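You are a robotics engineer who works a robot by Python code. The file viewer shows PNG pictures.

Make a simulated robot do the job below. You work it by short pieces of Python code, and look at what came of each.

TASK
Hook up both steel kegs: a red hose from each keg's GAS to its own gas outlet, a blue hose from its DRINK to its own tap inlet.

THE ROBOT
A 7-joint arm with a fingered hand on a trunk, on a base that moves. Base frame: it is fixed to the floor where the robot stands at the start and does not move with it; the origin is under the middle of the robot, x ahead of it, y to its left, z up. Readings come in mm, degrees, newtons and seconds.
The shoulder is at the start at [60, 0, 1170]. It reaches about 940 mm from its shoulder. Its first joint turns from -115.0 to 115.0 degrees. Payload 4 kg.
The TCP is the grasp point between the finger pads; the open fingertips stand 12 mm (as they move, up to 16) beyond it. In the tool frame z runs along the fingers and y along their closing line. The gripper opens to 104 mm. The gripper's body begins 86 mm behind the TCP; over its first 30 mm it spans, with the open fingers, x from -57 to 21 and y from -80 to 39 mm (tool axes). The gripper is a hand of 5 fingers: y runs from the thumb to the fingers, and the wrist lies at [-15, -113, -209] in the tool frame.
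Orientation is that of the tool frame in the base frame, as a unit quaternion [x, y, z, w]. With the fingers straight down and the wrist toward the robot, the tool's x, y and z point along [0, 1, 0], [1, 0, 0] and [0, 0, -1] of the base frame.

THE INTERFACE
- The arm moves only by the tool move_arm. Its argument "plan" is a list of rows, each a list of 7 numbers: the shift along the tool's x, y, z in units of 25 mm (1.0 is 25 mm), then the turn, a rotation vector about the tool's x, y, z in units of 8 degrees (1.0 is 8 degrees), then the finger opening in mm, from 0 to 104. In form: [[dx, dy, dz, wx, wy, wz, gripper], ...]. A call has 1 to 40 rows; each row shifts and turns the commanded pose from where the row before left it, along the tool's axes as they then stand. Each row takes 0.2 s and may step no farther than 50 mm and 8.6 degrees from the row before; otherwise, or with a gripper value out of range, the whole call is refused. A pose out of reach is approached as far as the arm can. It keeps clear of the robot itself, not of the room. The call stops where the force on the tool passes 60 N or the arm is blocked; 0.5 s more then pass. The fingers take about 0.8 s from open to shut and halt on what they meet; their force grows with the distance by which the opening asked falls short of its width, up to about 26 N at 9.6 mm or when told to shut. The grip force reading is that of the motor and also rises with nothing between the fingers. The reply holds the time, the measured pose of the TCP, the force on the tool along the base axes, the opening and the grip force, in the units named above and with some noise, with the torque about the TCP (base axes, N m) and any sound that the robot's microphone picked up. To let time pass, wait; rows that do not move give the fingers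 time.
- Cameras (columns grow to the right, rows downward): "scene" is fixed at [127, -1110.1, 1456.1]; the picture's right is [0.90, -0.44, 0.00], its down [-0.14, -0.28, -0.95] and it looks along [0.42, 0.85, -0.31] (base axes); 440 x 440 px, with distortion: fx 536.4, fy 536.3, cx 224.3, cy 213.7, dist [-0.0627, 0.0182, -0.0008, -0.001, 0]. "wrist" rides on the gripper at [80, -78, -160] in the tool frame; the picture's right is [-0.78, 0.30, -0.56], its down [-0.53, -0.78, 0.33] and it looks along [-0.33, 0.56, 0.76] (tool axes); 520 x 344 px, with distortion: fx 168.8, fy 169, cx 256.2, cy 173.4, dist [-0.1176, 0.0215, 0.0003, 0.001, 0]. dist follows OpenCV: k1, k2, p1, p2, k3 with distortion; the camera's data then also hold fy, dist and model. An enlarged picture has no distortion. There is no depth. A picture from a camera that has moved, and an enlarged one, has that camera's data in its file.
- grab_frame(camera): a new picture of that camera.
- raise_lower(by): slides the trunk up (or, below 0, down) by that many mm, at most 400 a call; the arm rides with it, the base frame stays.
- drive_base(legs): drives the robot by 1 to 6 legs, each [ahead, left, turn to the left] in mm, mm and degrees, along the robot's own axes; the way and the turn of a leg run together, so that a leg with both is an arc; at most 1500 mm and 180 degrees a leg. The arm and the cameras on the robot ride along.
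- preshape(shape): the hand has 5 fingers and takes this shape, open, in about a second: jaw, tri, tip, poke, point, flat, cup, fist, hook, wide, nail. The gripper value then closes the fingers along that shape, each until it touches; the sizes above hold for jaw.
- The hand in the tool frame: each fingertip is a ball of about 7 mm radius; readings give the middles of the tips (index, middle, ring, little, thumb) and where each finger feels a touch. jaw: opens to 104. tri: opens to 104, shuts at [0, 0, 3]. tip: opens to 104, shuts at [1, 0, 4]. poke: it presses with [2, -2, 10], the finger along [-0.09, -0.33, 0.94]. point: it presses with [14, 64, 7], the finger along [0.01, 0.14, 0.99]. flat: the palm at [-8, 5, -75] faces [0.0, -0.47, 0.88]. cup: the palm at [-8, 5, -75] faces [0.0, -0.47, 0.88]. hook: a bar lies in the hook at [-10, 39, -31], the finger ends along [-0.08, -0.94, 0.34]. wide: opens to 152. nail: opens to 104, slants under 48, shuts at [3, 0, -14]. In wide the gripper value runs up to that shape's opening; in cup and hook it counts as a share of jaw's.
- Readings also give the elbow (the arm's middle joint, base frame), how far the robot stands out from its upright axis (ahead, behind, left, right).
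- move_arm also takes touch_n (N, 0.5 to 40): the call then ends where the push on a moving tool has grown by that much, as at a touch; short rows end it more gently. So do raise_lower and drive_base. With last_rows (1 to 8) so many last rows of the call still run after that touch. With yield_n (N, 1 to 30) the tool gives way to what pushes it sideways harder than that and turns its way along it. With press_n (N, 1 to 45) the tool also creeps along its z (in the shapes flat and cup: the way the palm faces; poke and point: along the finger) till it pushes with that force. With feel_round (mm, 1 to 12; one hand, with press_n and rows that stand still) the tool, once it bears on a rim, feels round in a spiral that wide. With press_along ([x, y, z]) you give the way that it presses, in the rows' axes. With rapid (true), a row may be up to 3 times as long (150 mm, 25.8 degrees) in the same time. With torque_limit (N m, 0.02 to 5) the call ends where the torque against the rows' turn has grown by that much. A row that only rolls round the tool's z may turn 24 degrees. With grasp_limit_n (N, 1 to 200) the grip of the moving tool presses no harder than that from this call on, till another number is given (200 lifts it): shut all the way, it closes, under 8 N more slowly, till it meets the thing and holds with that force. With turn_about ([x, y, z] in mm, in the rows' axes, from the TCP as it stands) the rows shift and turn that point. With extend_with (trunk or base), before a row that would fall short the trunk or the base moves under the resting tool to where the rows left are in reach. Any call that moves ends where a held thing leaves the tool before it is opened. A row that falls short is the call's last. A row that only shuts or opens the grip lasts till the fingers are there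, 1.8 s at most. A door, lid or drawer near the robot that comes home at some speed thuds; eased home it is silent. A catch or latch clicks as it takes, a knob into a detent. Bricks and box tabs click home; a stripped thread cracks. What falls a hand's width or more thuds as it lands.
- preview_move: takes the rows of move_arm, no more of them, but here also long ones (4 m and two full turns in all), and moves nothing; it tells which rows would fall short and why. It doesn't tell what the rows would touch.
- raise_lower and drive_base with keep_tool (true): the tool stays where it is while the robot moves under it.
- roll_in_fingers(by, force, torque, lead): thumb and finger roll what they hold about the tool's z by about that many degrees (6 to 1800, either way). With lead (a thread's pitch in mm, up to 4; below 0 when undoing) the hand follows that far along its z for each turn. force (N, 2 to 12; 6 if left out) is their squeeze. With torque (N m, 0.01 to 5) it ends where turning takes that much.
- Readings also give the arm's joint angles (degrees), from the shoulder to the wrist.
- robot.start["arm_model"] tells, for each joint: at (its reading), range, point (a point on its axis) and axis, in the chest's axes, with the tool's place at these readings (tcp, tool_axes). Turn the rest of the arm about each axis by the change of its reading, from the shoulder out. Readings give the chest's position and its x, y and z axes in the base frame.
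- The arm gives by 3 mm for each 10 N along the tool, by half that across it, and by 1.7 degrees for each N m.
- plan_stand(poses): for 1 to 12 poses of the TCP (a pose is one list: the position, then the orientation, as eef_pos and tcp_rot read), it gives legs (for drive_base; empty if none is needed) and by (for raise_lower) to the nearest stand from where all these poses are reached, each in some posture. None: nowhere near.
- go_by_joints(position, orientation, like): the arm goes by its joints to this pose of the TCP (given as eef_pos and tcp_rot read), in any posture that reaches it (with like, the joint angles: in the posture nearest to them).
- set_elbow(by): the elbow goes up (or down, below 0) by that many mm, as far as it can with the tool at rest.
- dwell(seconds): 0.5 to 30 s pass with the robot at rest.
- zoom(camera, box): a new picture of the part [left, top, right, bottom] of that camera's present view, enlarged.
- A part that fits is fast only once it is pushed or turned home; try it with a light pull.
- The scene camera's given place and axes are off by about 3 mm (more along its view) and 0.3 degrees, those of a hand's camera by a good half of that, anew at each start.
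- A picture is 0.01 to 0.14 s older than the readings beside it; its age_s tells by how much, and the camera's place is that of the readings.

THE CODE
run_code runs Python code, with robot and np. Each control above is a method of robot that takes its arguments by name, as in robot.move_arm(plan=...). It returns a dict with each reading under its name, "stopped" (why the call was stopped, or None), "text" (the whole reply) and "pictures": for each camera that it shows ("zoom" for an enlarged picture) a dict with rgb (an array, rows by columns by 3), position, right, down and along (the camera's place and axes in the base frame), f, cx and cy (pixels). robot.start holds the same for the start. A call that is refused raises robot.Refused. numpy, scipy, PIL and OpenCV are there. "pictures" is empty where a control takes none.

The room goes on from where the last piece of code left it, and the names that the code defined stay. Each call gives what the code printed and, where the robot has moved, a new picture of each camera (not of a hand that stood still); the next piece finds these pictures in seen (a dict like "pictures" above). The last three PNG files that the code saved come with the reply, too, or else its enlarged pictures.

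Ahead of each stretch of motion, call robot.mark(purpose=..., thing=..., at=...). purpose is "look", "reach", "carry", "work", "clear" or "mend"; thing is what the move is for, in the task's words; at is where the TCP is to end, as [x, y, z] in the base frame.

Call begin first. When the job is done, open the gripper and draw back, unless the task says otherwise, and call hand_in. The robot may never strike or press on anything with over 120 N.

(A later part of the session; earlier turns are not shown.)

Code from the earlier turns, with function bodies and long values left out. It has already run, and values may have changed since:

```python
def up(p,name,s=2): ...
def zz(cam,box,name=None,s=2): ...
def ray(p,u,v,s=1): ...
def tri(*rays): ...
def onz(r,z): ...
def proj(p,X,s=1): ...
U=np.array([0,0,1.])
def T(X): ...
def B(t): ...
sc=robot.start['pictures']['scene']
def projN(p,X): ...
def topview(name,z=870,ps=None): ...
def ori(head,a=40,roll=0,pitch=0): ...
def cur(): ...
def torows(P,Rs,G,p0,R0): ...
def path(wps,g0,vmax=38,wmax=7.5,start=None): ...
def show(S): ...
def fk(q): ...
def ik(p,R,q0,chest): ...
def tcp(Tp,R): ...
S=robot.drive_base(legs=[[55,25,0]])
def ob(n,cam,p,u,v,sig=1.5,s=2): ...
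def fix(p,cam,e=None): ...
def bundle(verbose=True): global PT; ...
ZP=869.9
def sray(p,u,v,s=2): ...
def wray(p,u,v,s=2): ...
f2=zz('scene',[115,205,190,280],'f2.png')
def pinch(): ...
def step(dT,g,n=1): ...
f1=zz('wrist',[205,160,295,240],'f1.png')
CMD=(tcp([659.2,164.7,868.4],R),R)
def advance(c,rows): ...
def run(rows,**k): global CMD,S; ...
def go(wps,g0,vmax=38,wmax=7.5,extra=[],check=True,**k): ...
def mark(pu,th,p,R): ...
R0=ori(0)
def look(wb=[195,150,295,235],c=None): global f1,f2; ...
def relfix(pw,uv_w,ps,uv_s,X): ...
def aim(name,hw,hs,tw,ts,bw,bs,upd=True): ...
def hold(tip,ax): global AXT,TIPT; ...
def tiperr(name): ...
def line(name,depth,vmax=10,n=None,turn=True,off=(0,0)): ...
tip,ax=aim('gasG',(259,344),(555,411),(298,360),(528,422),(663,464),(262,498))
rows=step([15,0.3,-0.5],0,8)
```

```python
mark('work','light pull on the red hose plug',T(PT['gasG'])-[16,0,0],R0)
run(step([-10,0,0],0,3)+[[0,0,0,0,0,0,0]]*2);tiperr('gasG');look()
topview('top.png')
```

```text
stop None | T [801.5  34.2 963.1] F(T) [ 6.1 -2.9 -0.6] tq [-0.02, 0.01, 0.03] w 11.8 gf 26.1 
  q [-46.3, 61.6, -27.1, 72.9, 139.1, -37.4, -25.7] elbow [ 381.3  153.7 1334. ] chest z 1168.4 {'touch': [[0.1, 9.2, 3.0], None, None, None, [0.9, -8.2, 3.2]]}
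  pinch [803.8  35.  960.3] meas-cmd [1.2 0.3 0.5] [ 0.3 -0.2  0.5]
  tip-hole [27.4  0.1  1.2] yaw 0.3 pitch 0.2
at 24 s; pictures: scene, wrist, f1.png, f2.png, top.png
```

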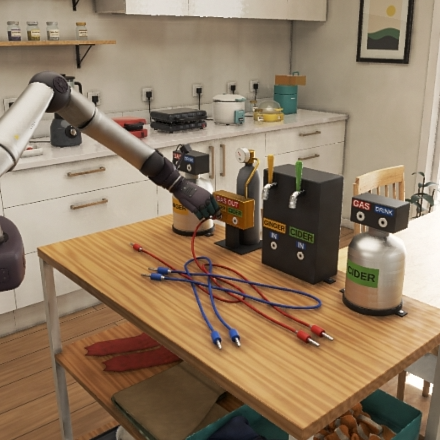

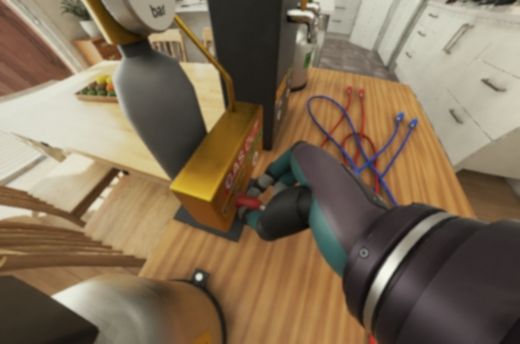

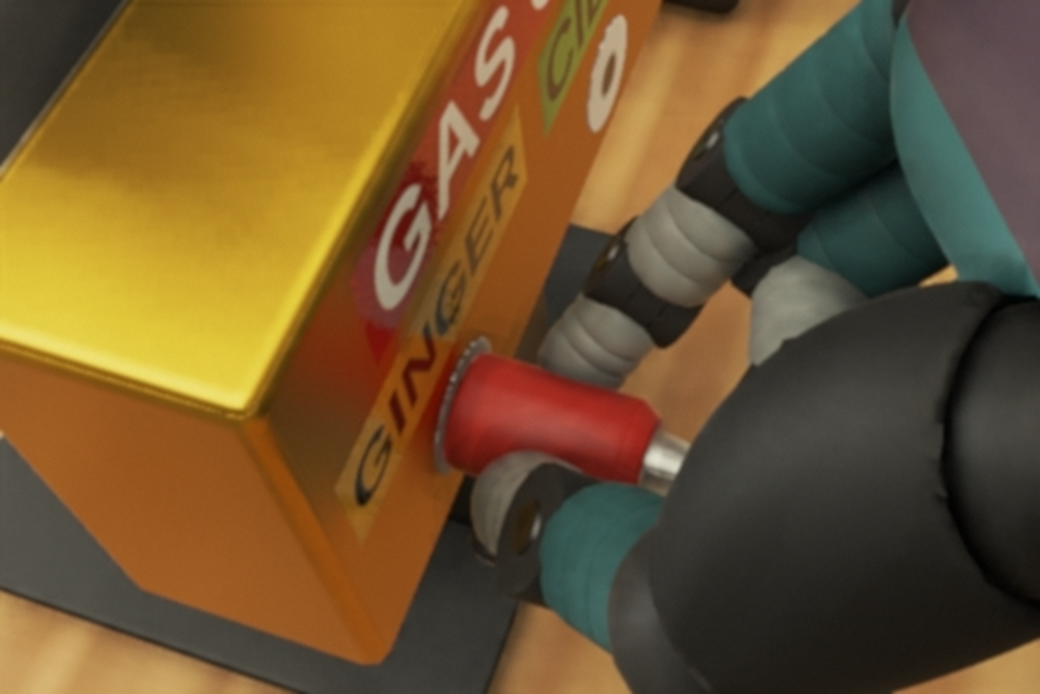

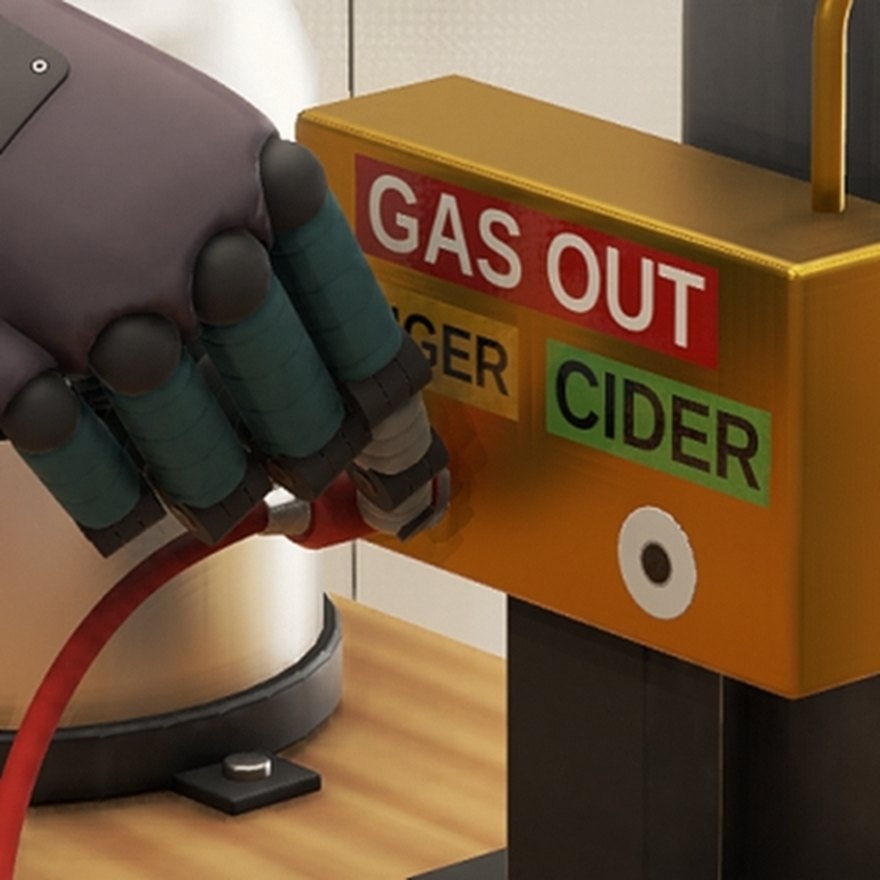

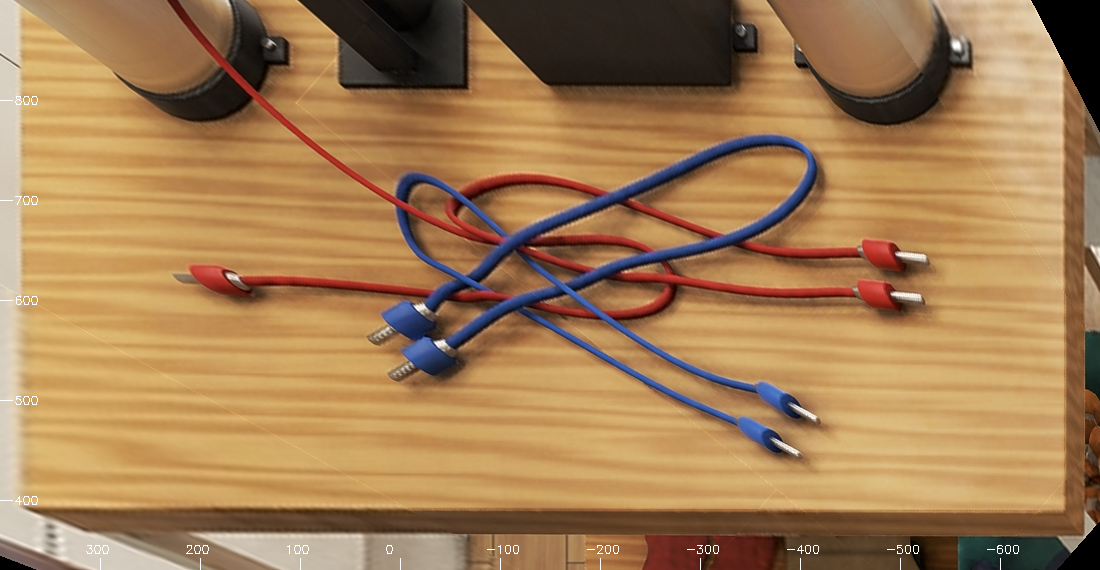

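```python
def zc(Tp,half=22,name='e1.png'):
    u,v=proj(fix(sc,'s'),B(Tp));return zz('scene',[int(u-half),int(v-half),int(u+half),int(v+half)],name)
e1=zc([616,170,870])
for n in ('R1a_t','R1a_f','R1a'): print(n,T(PT[n]),proj(fix(e1,'s'),PT[n],2))
print(T(PT['GkG']))
```

```text
R1a_t [618.3 208.3 869.8] [330.  371.2]
R1a_f [615.4 143.9 869.4] [550.3 498. ]
R1a [615.8 167.5 870.1] [464.1 448.6]
[ 820.7  233.8 1076.8]
at 24 s; pictures: e1.png
```

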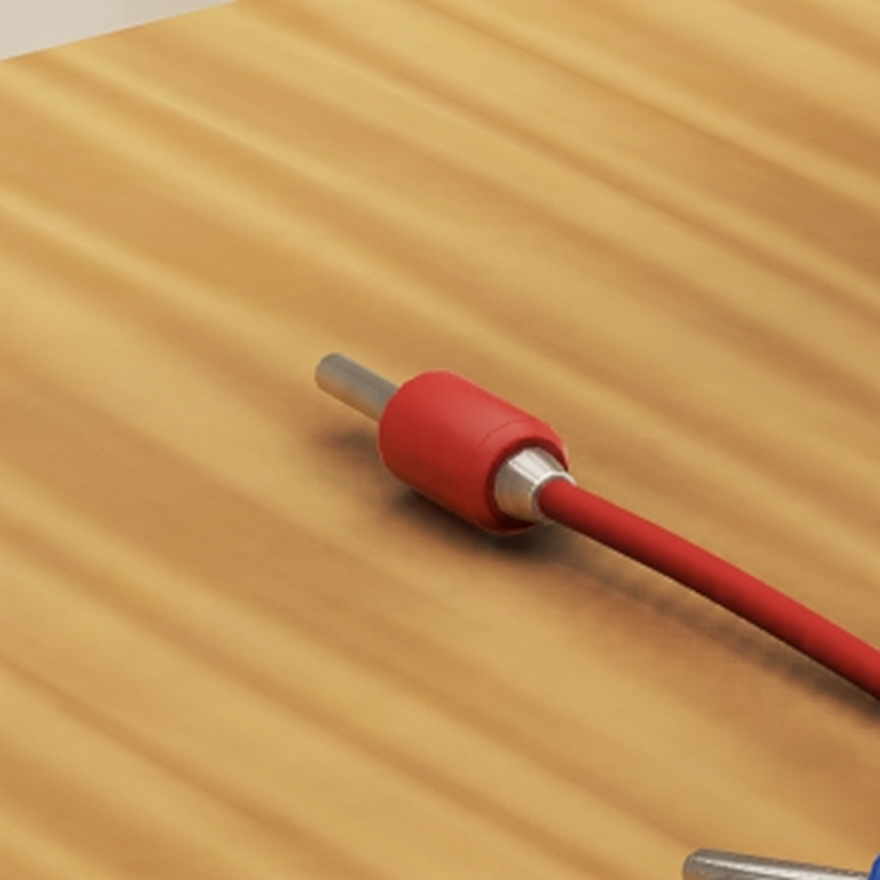

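```python
def plug(p,tuv,fuv,cam='s'):
    r=sray if cam=='s' else wray
    tp=T(onz(r(p,*tuv),ZP));fe=T(onz(r(p,*fuv),ZP));ax=(tp-fe)/np.linalg.norm(tp-fe);hd=np.degrees(np.arctan2(ax[1],ax[0]))
    c=fe+(tp-fe)*24/66.;print('len %.1f head %.1f'%(np.linalg.norm(tp-fe),hd),c);return c,hd
def release(g=32):
    p=pinch();R=CMD[1]
    mark('clear','hose plug',p+[-25,0,40],R)
    run([[0,0,0,0,0,0,g]]);return p,R
c,hd=plug(e1,(333,372),(555,502));R=ori(hd)
p,Rr=release()
mark('reach','red hose, second plug',c,R)
go([(p+[-22,0,36],Rr,32),([700,95,1000],ori(35),34),(c+[4,-4,45],ori(hd-3),34),(c+[0,0,4],R,32)],32,vmax=32)
look()
```

```text
len 66.4 head 86.7 [615.6 164.9 869.9]
stop None | T [799.4  33.8 962.3] F(T) [0.4 0.2 0. ] tq [-0.04, 0.01, 0.02] w 31.5 gf 0.0 
  q [-46.1, 61.6, -26.9, 72.8, 139.2, -37.5, -25.9] elbow [ 383.8  155.6 1331.5] chest z 1168.9 {}
  pinch [801.7  34.5 959.5] meas-cmd [-0.9 -0.2 -0.3] [ 0.4 -0.1  0.5]
stop None | T [614.7 161.1 877.9] F(T) [ 0.  -0.3  0.6] tq [-0.01, 0.0, -0.01] w 32.0 gf 0.1 
  q [-70.5, 88.9, -63.7, 110.4, 152.9, 78.3, -58.2] elbow [ 313.9  281.7 1174.9] chest z 1168.0 {}
  pinch [614.2 163.7 875.2] meas-cmd [-1.4 -1.3  1.3] [ 0.2 -0.3  0.4]
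at 30 s; pictures: scene, wrist, f1.png, f2.png
```

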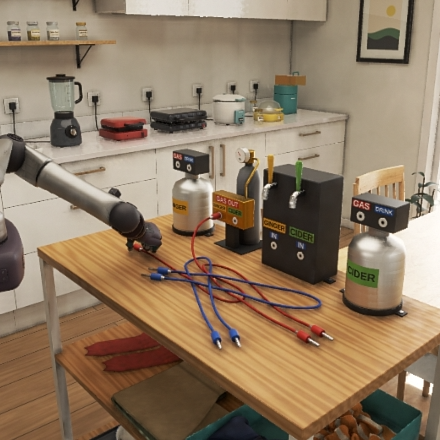

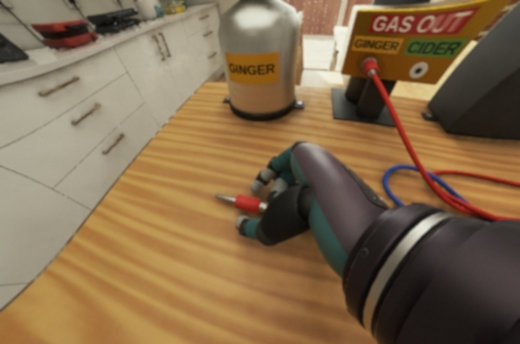

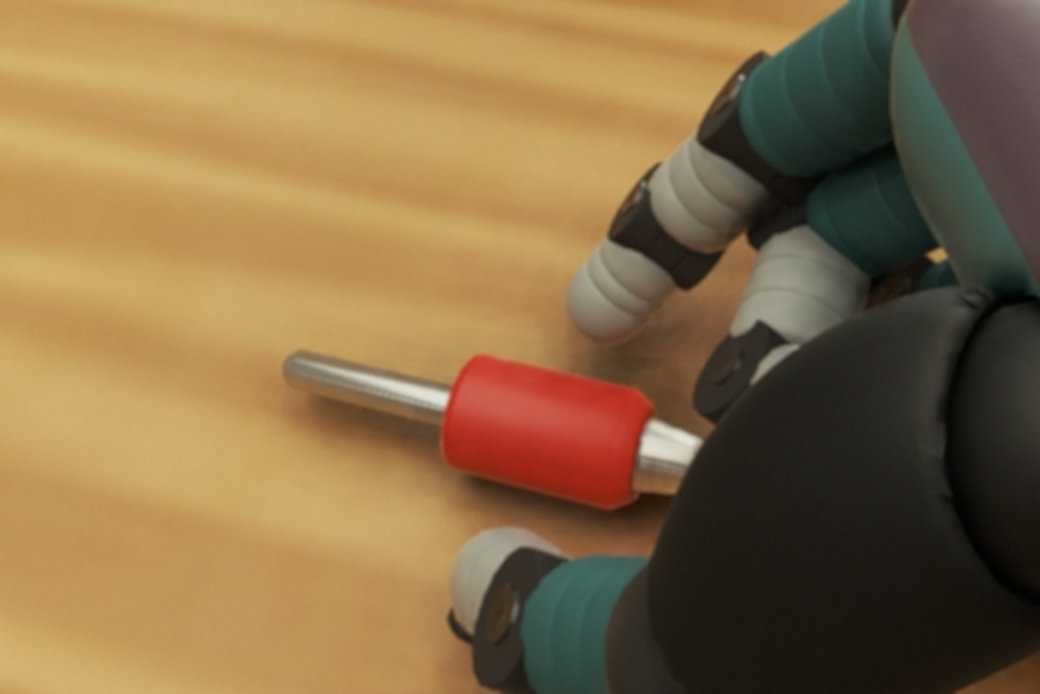

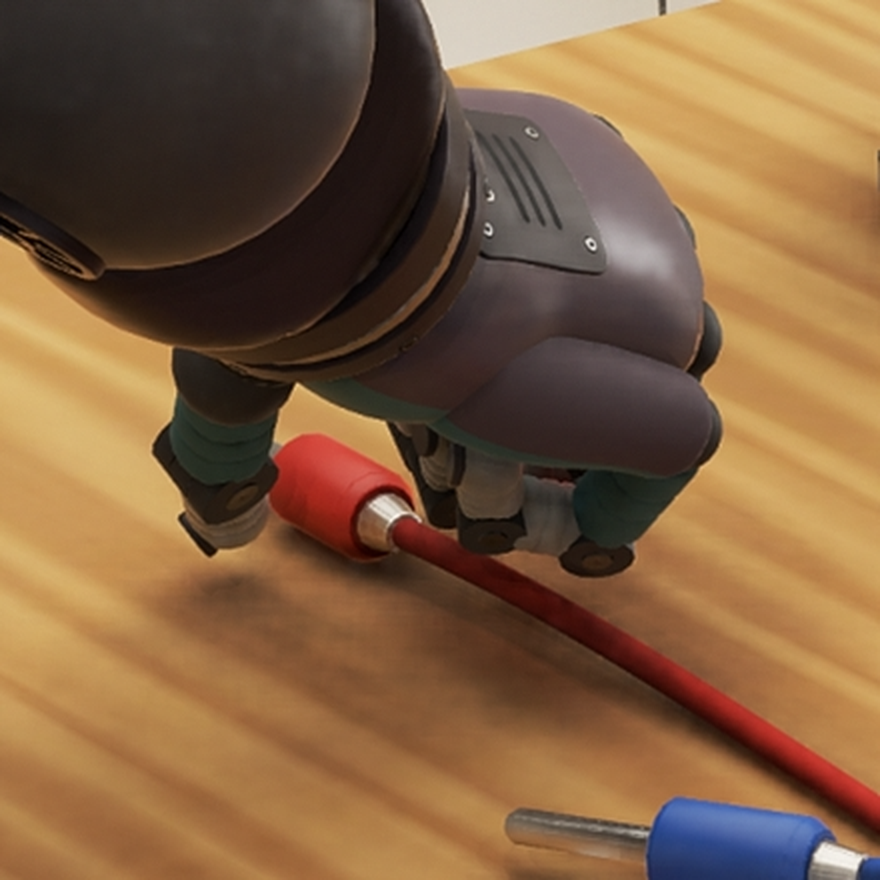

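```python
def grab(c,g=26):
    d=np.array(c)+[0,0,0.2]-pinch()
    run(step(d*0.6,g+2)+step(d*0.4,g)+[[0,0,0,0,0,0,0]])
    return S['gripper_width']>9 and S['gripper_force']>20
ok=grab(c)
if ok:
    sock=T(PT['GkG'])
    mark('carry','red hose plug to the GINGER keg GAS',sock-[56,0,0],R0)
    go([(c+[8,18,30],ori(hd-8),0),([690,232,1010],ori(35),0),(sock-[85,0,3],ori(3),0),(sock-[56,0,0],R0,0)],0,vmax=28,touch_n=None) if False else go([(c+[8,18,30],ori(hd-8),0),([690,232,1010],ori(35),0),(sock-[85,0,3],ori(3),0),(sock-[56,0,0],R0,0)],0,vmax=28)
look()
```

```text
stop None | T [616.5 163.  872.2] F(T) [0.2 0.3 0.8] tq [0.03, 0.0, 0.01] w 15.0 gf 23.6 
  q [-70.4, 89.3, -63.2, 109.7, 153.4, 77.8, -58.3] elbow [ 319.   283.4 1174.4] chest z 1168.0 {'touch': [[-0.3, 10.4, 3.4], None, None, None, [-0.2, -6.7, 2.0]]}
  pinch [615.9 165.6 869.5] meas-cmd [-1.1 -0.6  0.7] [ 0.2 -0.3  0.4]
stop None | T [ 758.6  232.5 1081. ] F(T) [-1.2 -0.6 -0.7] tq [0.02, 0.0, 0.06] w 13.9 gf 25.6 
  q [-61.5, 55.3, -22.3, 60.9, 141.9, -63.9, -25.0] elbow [ 316.8  204.6 1370.8] chest z 1168.5 {'touch': [[0.6, 9.9, 3.9], None, None, None, [1.1, -6.8, 3.6]]}
  pinch [ 761.2  233.2 1078.3] meas-cmd [-3.6 -0.6  1.5] [ 0.4 -0.7  0.6]
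at 36 s; pictures: scene, wrist, f1.png, f2.png
```

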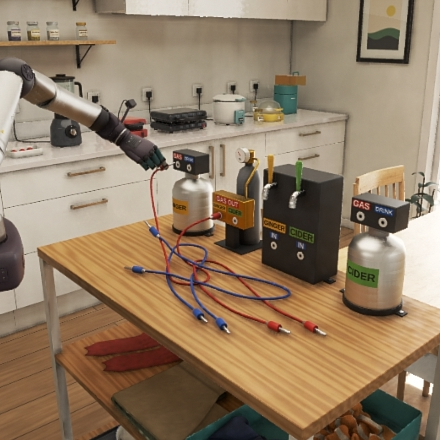

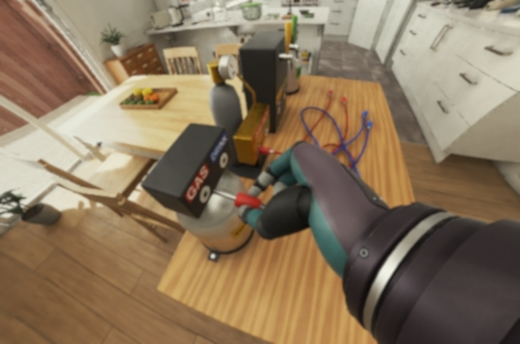

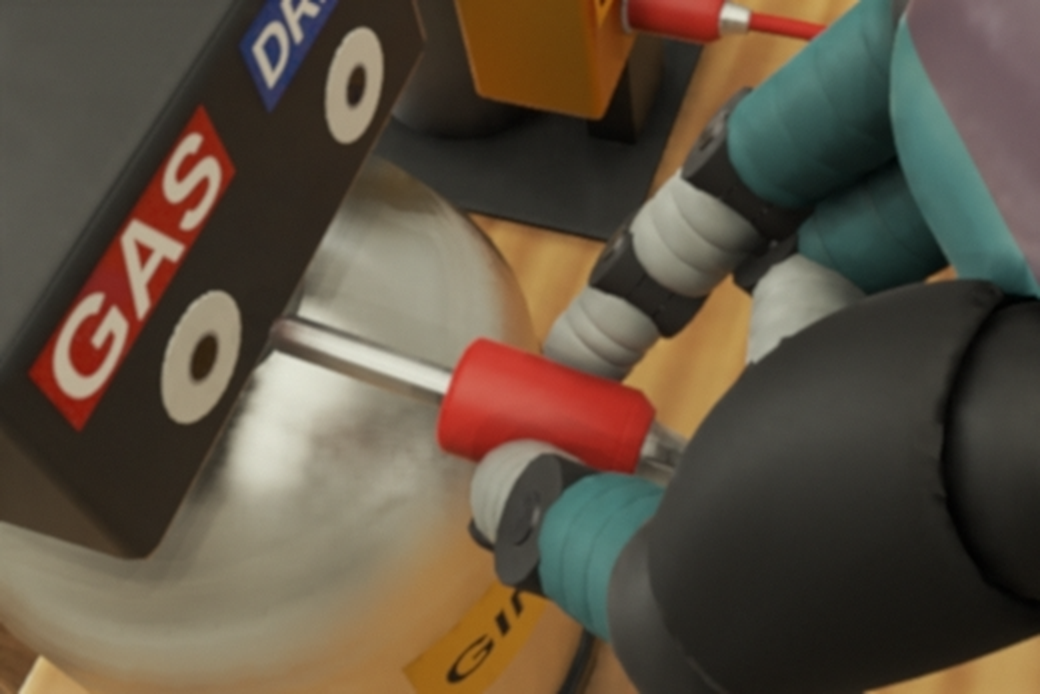

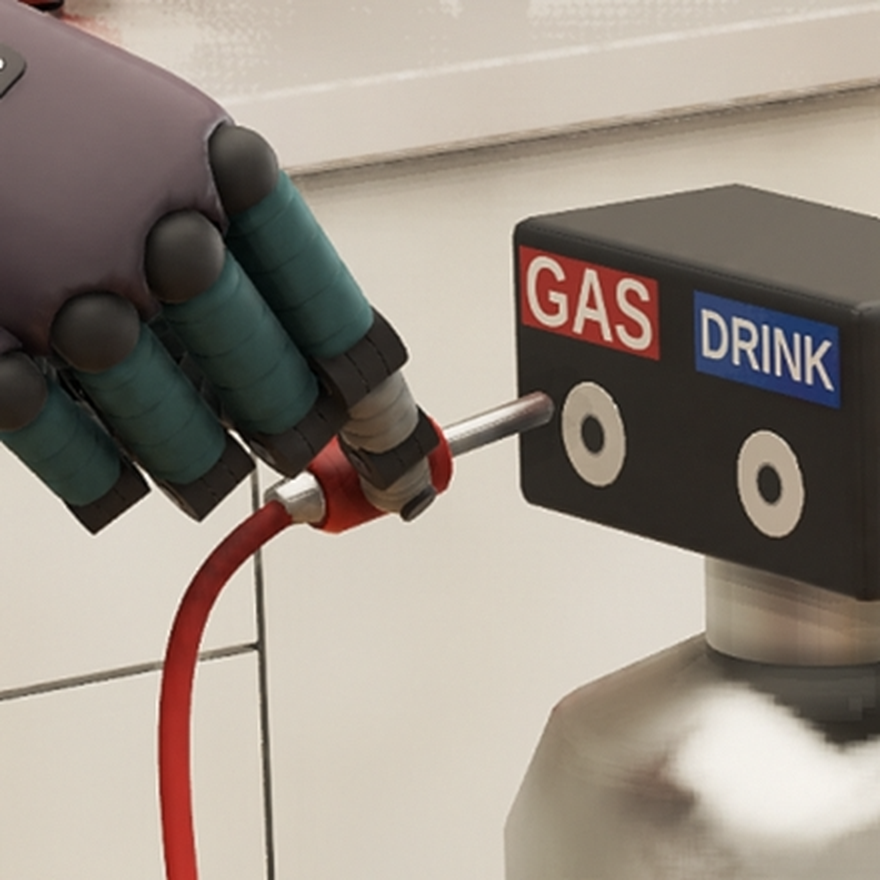

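```python
ob('GkD','w',f1,355,85);ob('GkD','s',f2,770,483)
tip,ax=aim('GkG',(202,357),(593,434),(290,333),(537,408),(670,457),(280,508));hold(tip,ax)
g1=zz('scene',[115,195,255,335],'g1.png')
g2=zz('scene',[135,210,215,290],'g2.png')
topview('top.png')
```

```text
err [-1.39, 1.66, 3.55, -0.12, 0.16, 0.09] [0.24, 1.42, -0.44, 0.01, 0.3, 0.0] rms 0.46608232525318516
hole [ 821.5  234.9 1076.6] tip [ 805.2  231.1 1084.9] [0.1, 0.1] tip-hole [-16.3  -3.7   8.3] tip-pinch [44.1 -2.1  6.6] yaw 0.1 pitch 9.6
at 37 s; pictures: g1.png, g2.png, top.png
```

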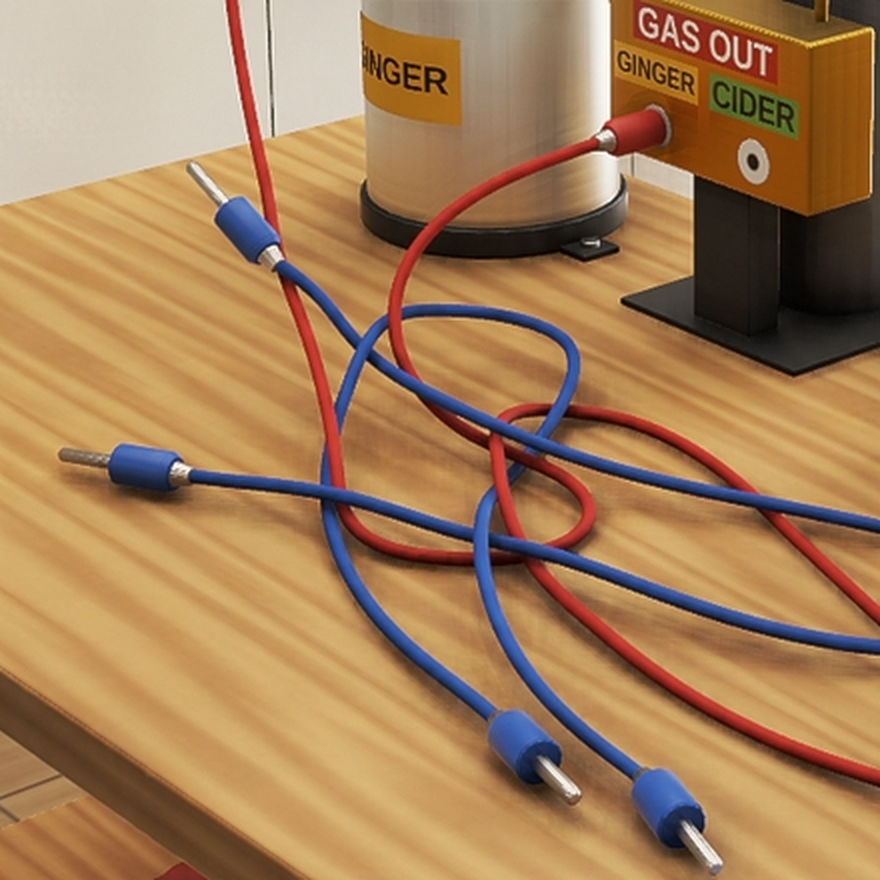

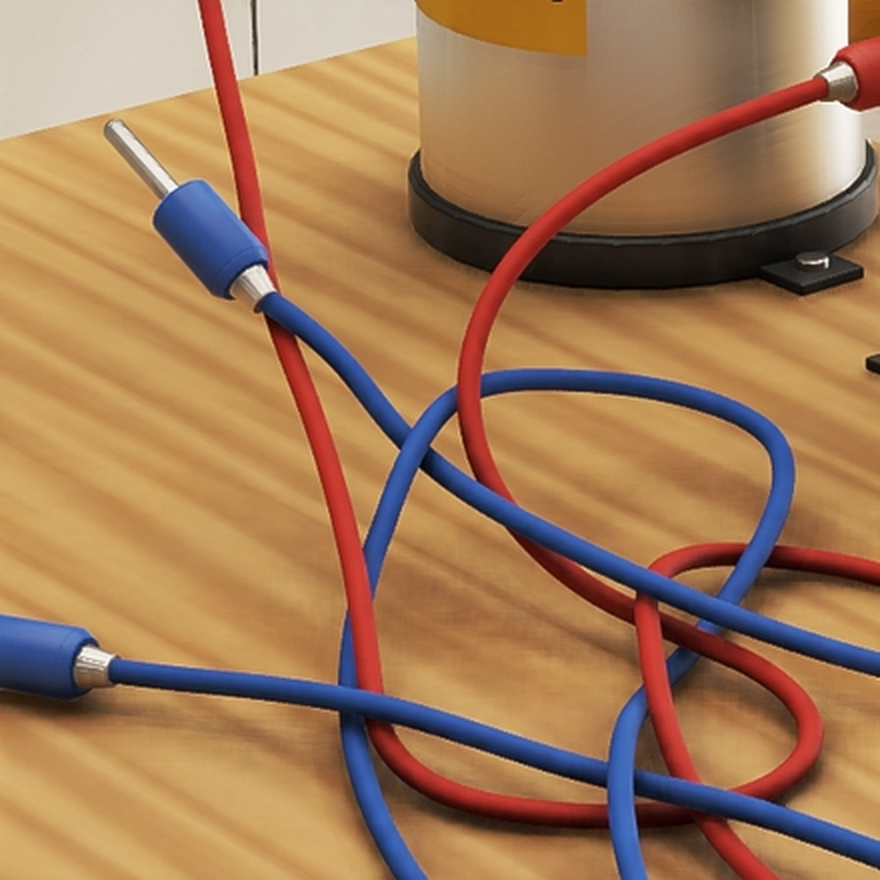

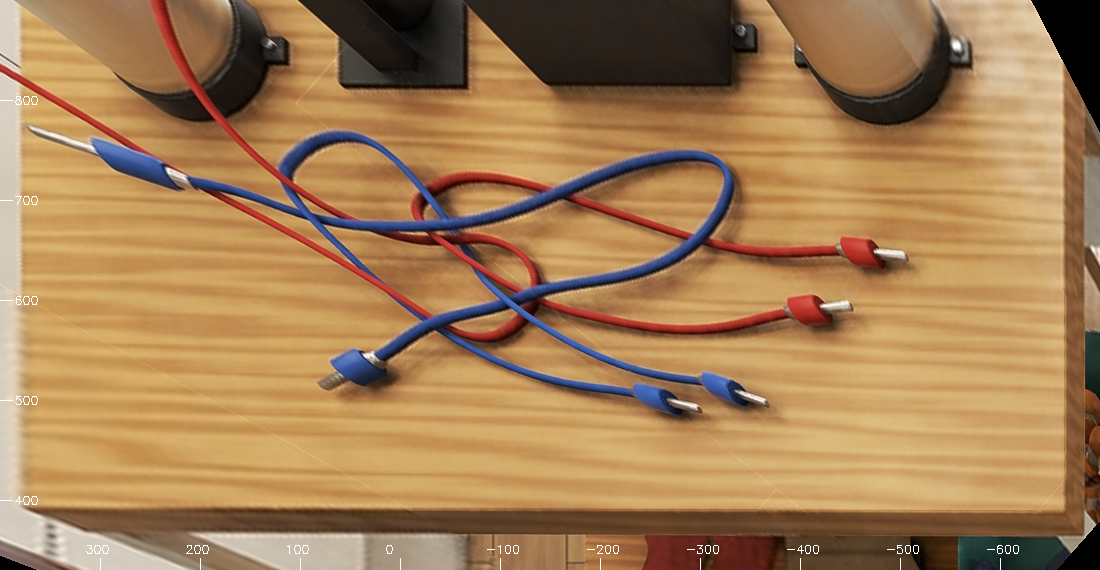

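```python
run(line('GkG',-7));tiperr('GkG');look()
```

```text
stop None | T [ 767.8  237.6 1081.1] F(T) [-1.1 -0.9 -1.1] tq [0.03, -0.02, 0.05] w 13.9 gf 25.6 
  q [-54.3, 58.6, -13.4, 48.3, 143.6, -74.7, -37.2] elbow [ 350.1  185.  1349.5] chest z 1168.2 {'touch': [[0.5, 10.2, 4.3], None, None, None, [1.4, -7.1, 3.2]]}
  pinch [ 769.9  238.3 1078. ] meas-cmd [-3.7  0.8  2.1] [ 0.2 -0.5  0.6]
  tip-hole [-7.1  1.3  0.4] yaw 0.0 pitch -0.2
at 39 s; pictures: scene, wrist, f1.png, f2.png
```

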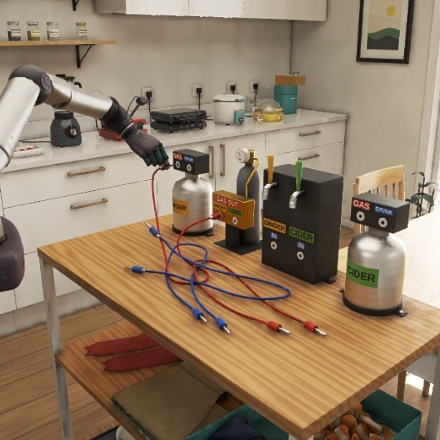

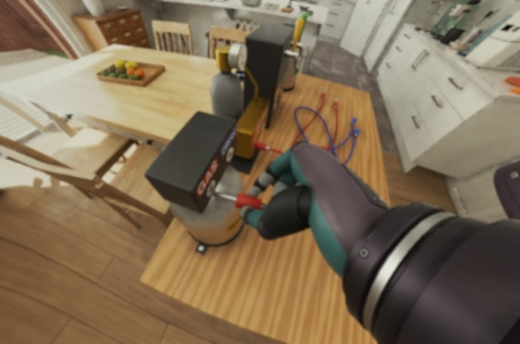

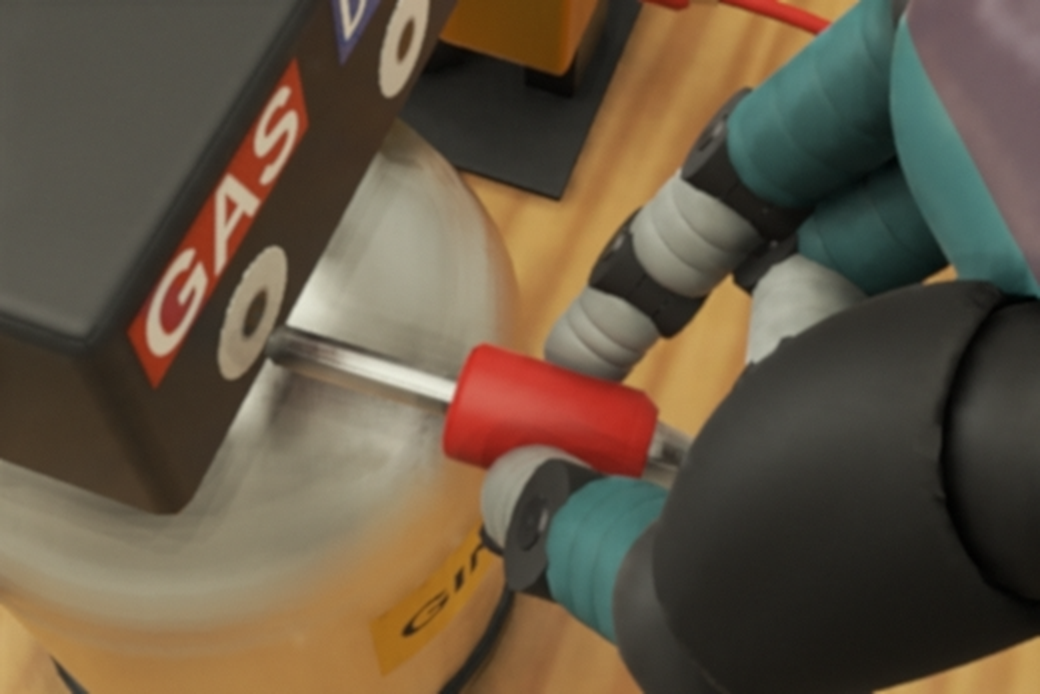

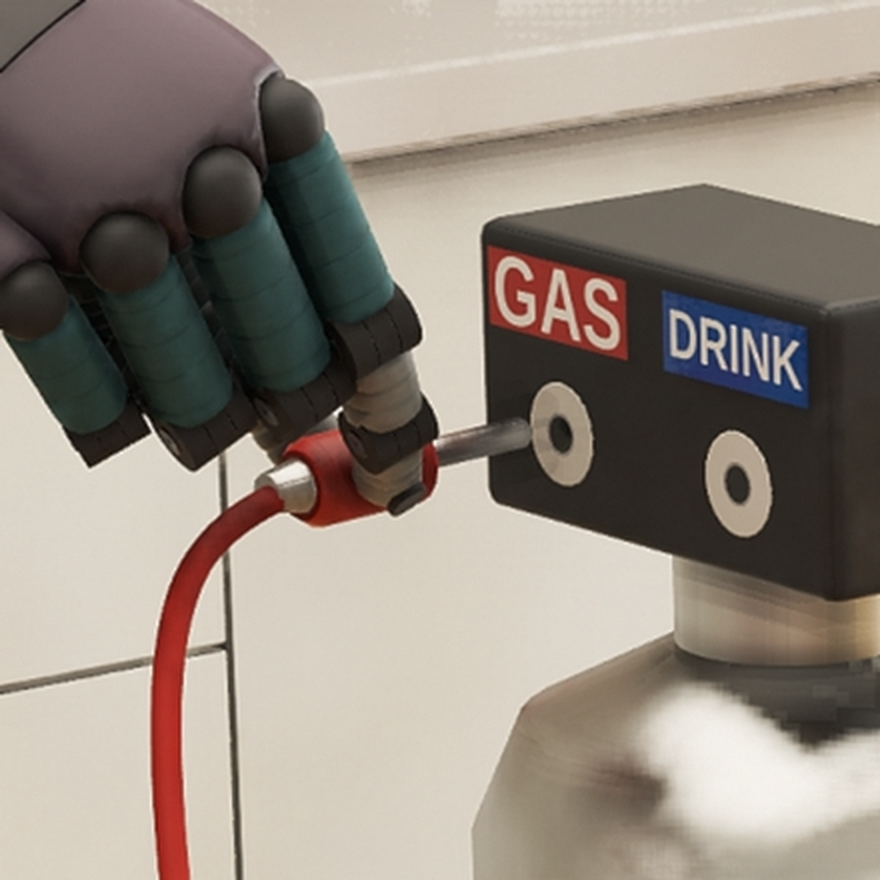

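```python
tip,ax=aim('GkG',(254,312),(561,434),(285,346),(517,434),(672,452),(268,496));hold(tip,ax)
```

```text
err [-1.39, 1.66, 3.8, -0.1, 0.15, 0.05] [0.28, 1.17, -0.79, 0.02, 0.32, 0.01] rms 0.6486610492538155
hole [ 820.8  234.  1077.2] tip [ 813.4  238.2 1077.7] [0.4, 0.4] tip-hole [-7.4  4.1  0.5] tip-pinch [43.5 -0.1 -0.3] yaw 3.9 pitch 1.8
at 39 s; pictures: none, as the robot has not moved
```

```python
run(line('GkG',-4.5));tiperr('GkG');look()
```

```text
stop None | T [ 771.8  236.4 1080.4] F(T) [-0.8 -0.8 -1.3] tq [0.0, -0.03, 0.06] w 13.7 gf 26.0 
  q [-52.2, 62.2, -10.7, 40.5, 143.7, -81.7, -37.8] elbow [ 363.7  182.8 1333.3] chest z 1168.8 {'touch': [[0.1, 9.8, 4.5], None, None, None, [-0.3, -7.4, 2.7]]}
  pinch [ 773.8  237.  1077.3] meas-cmd [-2.8  0.7  0.5] [ 0.3 -0.5  0.5]
  tip-hole [-3.7 -0.2 -1.7] yaw -0.1 pitch -0.1
at 40 s; pictures: scene, wrist, f1.png, f2.png
```

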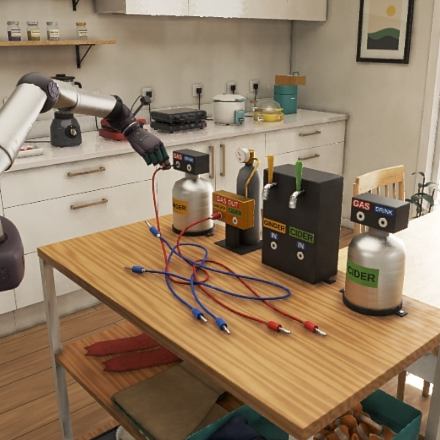

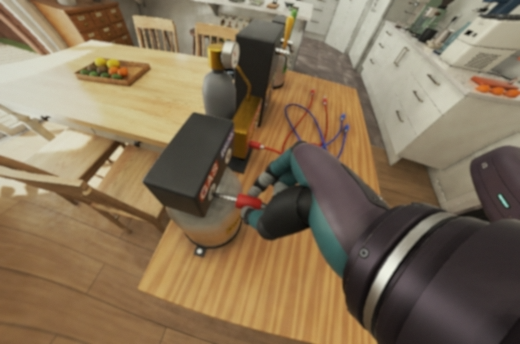

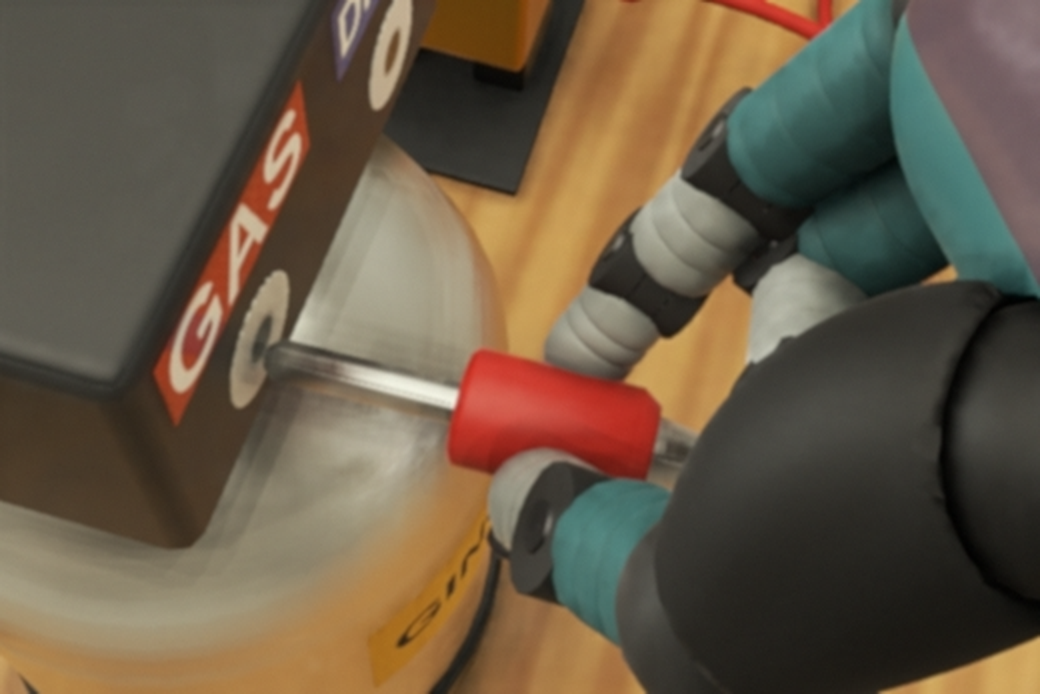

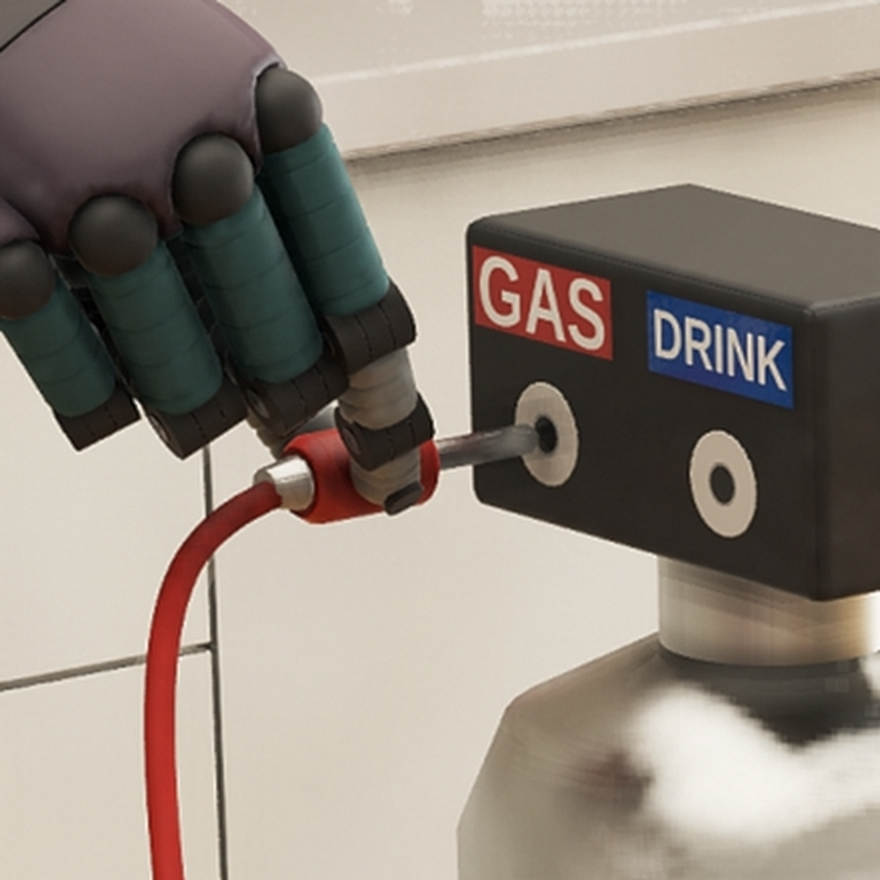

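```python
tip,ax=aim('GkG',(260,340),(546,434),(283,360),(526,440),(675,451),(268,492),upd=False);hold(tip,ax)
print(robot.preview_move(plan=step([42,0,0],0,3))['text'])
```

```text
hole [ 820.8  234.  1077.2] tip [ 816.8  235.6 1076.1] [0.1, 0.1] tip-hole [-4.   1.5 -1.1] tip-pinch [43.  -1.4 -1.1] yaw 2.6 pitch 0.1
every row is in reach
fingertips at the last pose, as now bent (base frame): [[730.0, 425.0, 1079.0], [690.0, 434.0, 1128.0], [672.0, 431.0, 1126.0], [658.0, 430.0, 1125.0], [723.0, 450.0, 1079.0]]
at 40 s; pictures: scene, wrist
```

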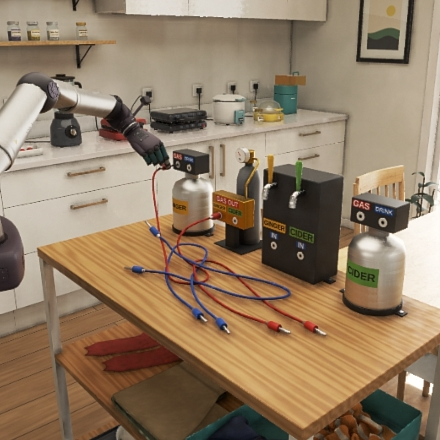

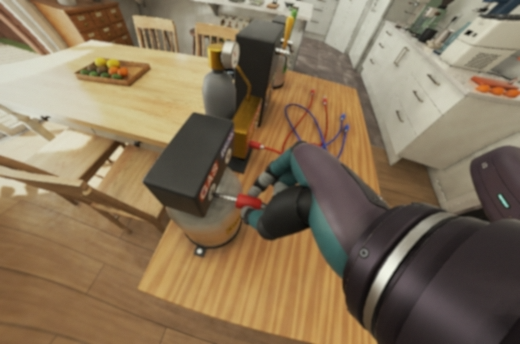

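```python
def heard(): 
    return [l for l in S['text'].split('\n') if l.startswith('heard')]
def insert(name,what,e,side=(0,0)):
    mark('work','push '+what,T(PT[name])-[14,0,0],CMD[1])
    run(step([0.5,-e[1],-e[2]],0)+step([1.5,0,0],0)+step([12-e[0]-2,side[0],side[1]],0,4),touch_n=7)
    e=tiperr(name)
    if S['stopped']: print('met something');return False
    run(step([37-e[0],0,0],0,8),touch_n=27);e=tiperr(name);h=heard();print(h)
    if not h: return False
    mark('work','light pull on the plug',T(PT[name])-[16,0,0],CMD[1])
    back=-(max(0,-T(S['force'])[0])*0.47+3.8)
    run(step([back,0,0],0,3)+[[0,0,0,0,0,0,0]]*2);tiperr(name);print(heard());return True
print(insert('GkG','red hose plug into the GINGER keg GAS',[-4,1.5,-1.1],side=(1.2,0)));look()
g1=zz('scene',[115,195,255,335],'g1.png')
```

```text
stop None | T [ 787.2  235.2 1082.4] F(T) [-3.4 -0.2 -0.4] tq [0.0, -0.03, -0.01] w 13.7 gf 25.6 
  q [-50.4, 65.8, -10.1, 33.3, 143.7, -84.3, -40.6] elbow [ 380.6  177.  1311.8] chest z 1168.8 {'touch': [[0.0, 9.9, 3.8], None, None, None, [-0.1, -7.5, 2.1]]}
  pinch [ 789.2  235.8 1079.3] meas-cmd [-3.4 -0.1  1.5] [ 0.3 -0.3  0.5]
  tip-hole [11.4  0.3  0.8] yaw 2.6 pitch -0.1
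stop None | T [ 806.5  237.  1084.1] F(T) [-15.4  -4.9   0.8] tq [-0.06, 0.07, -0.1] w 13.8 gf 26.3 
  q [-47.5, 73.7, -5.3, 17.2, 139.9, -91.0, -45.6] elbow [ 401.3  175.7 1267.5] chest z 1168.8 {'touch': [[0.3, 10.5, 4.6], None, None, None, [-2.2, -6.1, 3.1]]}
  pinch [ 808.5  237.6 1080.9] meas-cmd [-9.7  2.   3.4] [0.2 0.  0.3]
  tip-hole [30.7  1.9  2.2] yaw 2.3 pitch -0.5
['heard: snap']
stop None | T [ 802.7  235.7 1083. ] F(T) [ 3.3 -1.6 -0.2] tq [-0.04, -0.01, 0.07] w 12.6 gf 26.2 
  q [-48.1, 69.7, -5.3, 25.0, 139.5, -87.7, -42.8] elbow [ 394.1  174.6 1291.9] chest z 1167.8 {'touch': [[0.1, 8.9, 4.9], None, None, None, [0.1, -6.6, 3.6]]}
  pinch [ 804.7  236.3 1079.9] meas-cmd [-2.5  0.6  2.3] [ 0.3 -0.5  0.7]
  tip-hole [26.9  0.9  1.5] yaw 2.7 pitch 0.1
[]
True
at 45 s; pictures: scene, wrist, f1.png, f2.png, g1.png
```

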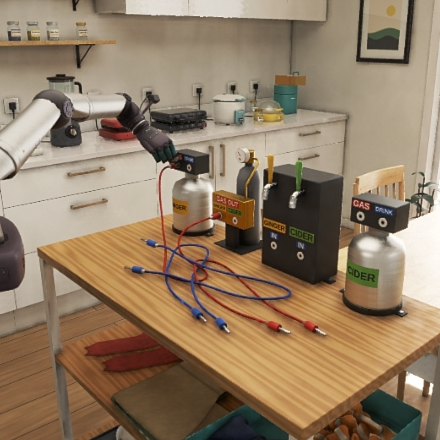

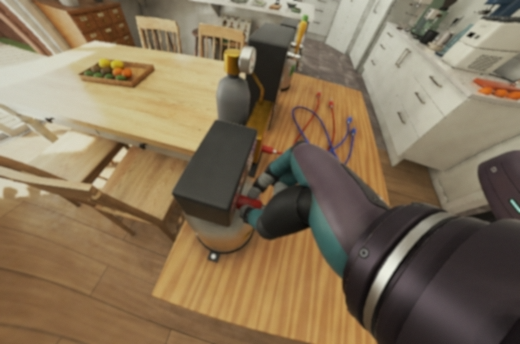

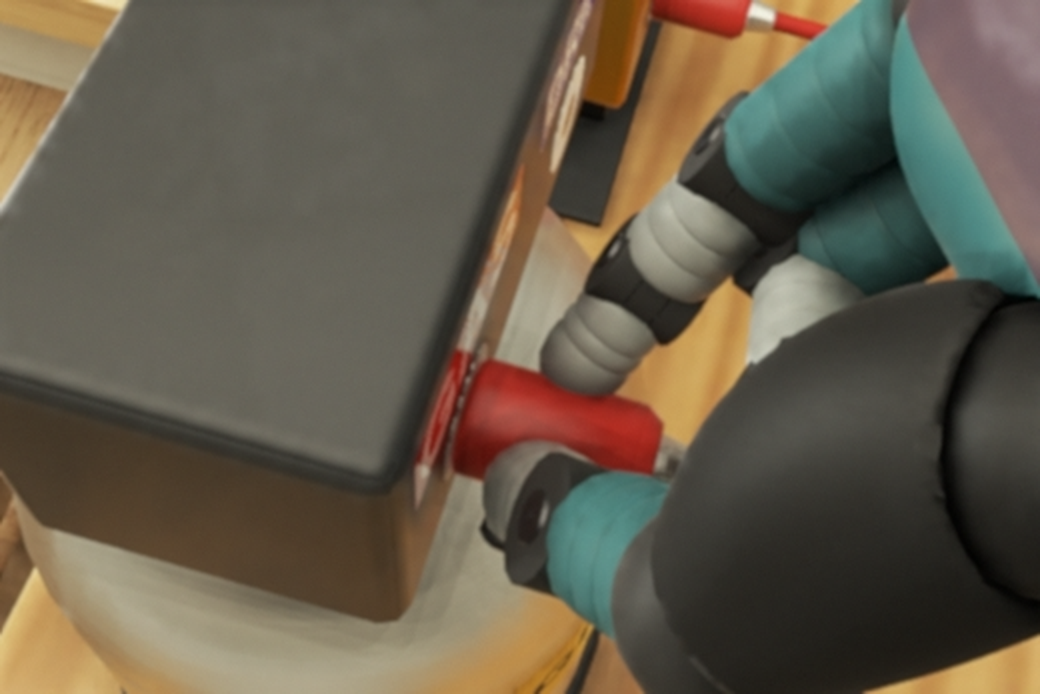

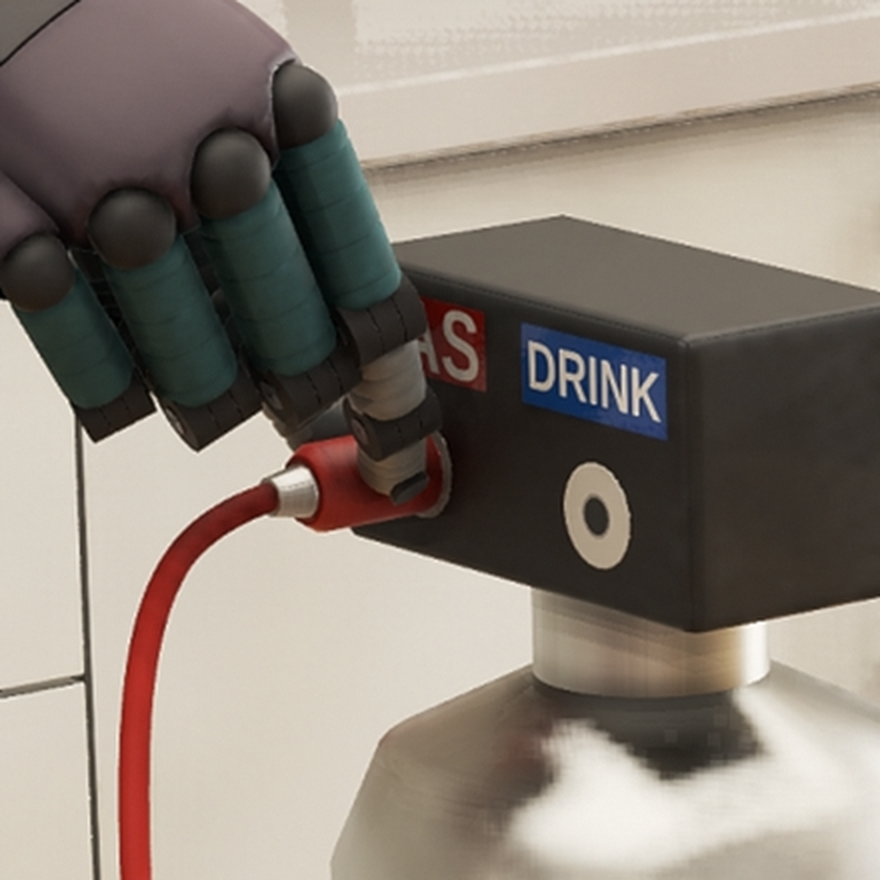

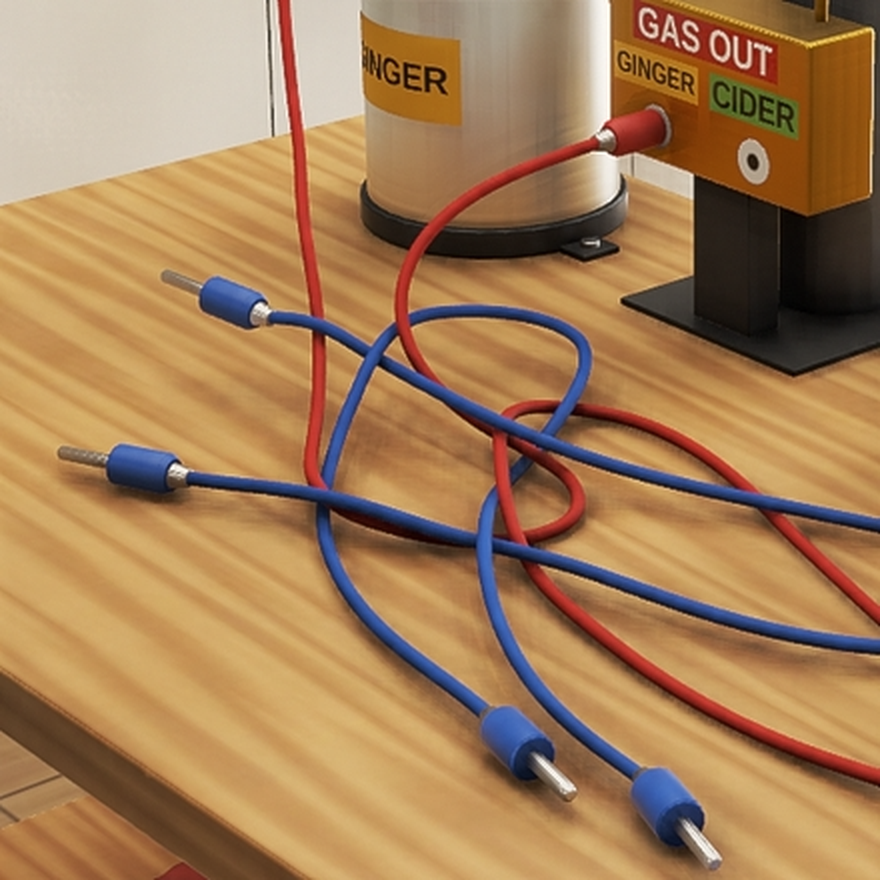

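```python
e1=zz('scene',[135,222,185,272],'e1.png')
for z in (870,885,900,915,930):
    print(z,T(onz(sray(g1,167,275),z)),T(onz(sray(g1,270,317),z)),T(onz(sray(g1,318,323),z)))
# red strand, taken to hang in the vertical plane from the keg plug to where it meets the table
A_=T(onz(sray(g1,318,490),866));B_=np.array([740,234,1050.]);print(A_)
n=np.cross(B(B_-A_),U)
for uv in [(285,0),(296,120),(310,240),(319,325),(316,420)]:
    o,d=sray(g1,*uv);print(uv,T(o+d*((B(A_)-o)@n)/(d@n)))
```

```text
870 [664.4 220.6 870. ] [670.1 140.7 870. ] [682.6 119.3 870. ]
885 [643.1 186.6 885. ] [648.6 108.7 885. ] [660.9  87.9 885. ]
900 [621.8 152.6 900. ] [627.2  76.8 900. ] [639.1  56.5 900. ]
915 [600.6 118.6 915. ] [605.8  44.8 915. ] [617.3  25.1 915. ]
930 [579.3  84.6 930. ] [584.3  12.9 930. ] [595.6  -6.3 930. ]
[576.9 -28.7 866. ]
(285, 0) [ 647.1   84.4 1042.9]
(296, 120) [ 614.8   32.3 1006.9]
(310, 240) [571.1 -38.1 982.1]
(319, 325) [546.3 -78.  963.3]
(316, 420) [574.2 -33.2 900.2]
at 45 s; pictures: e1.png
```

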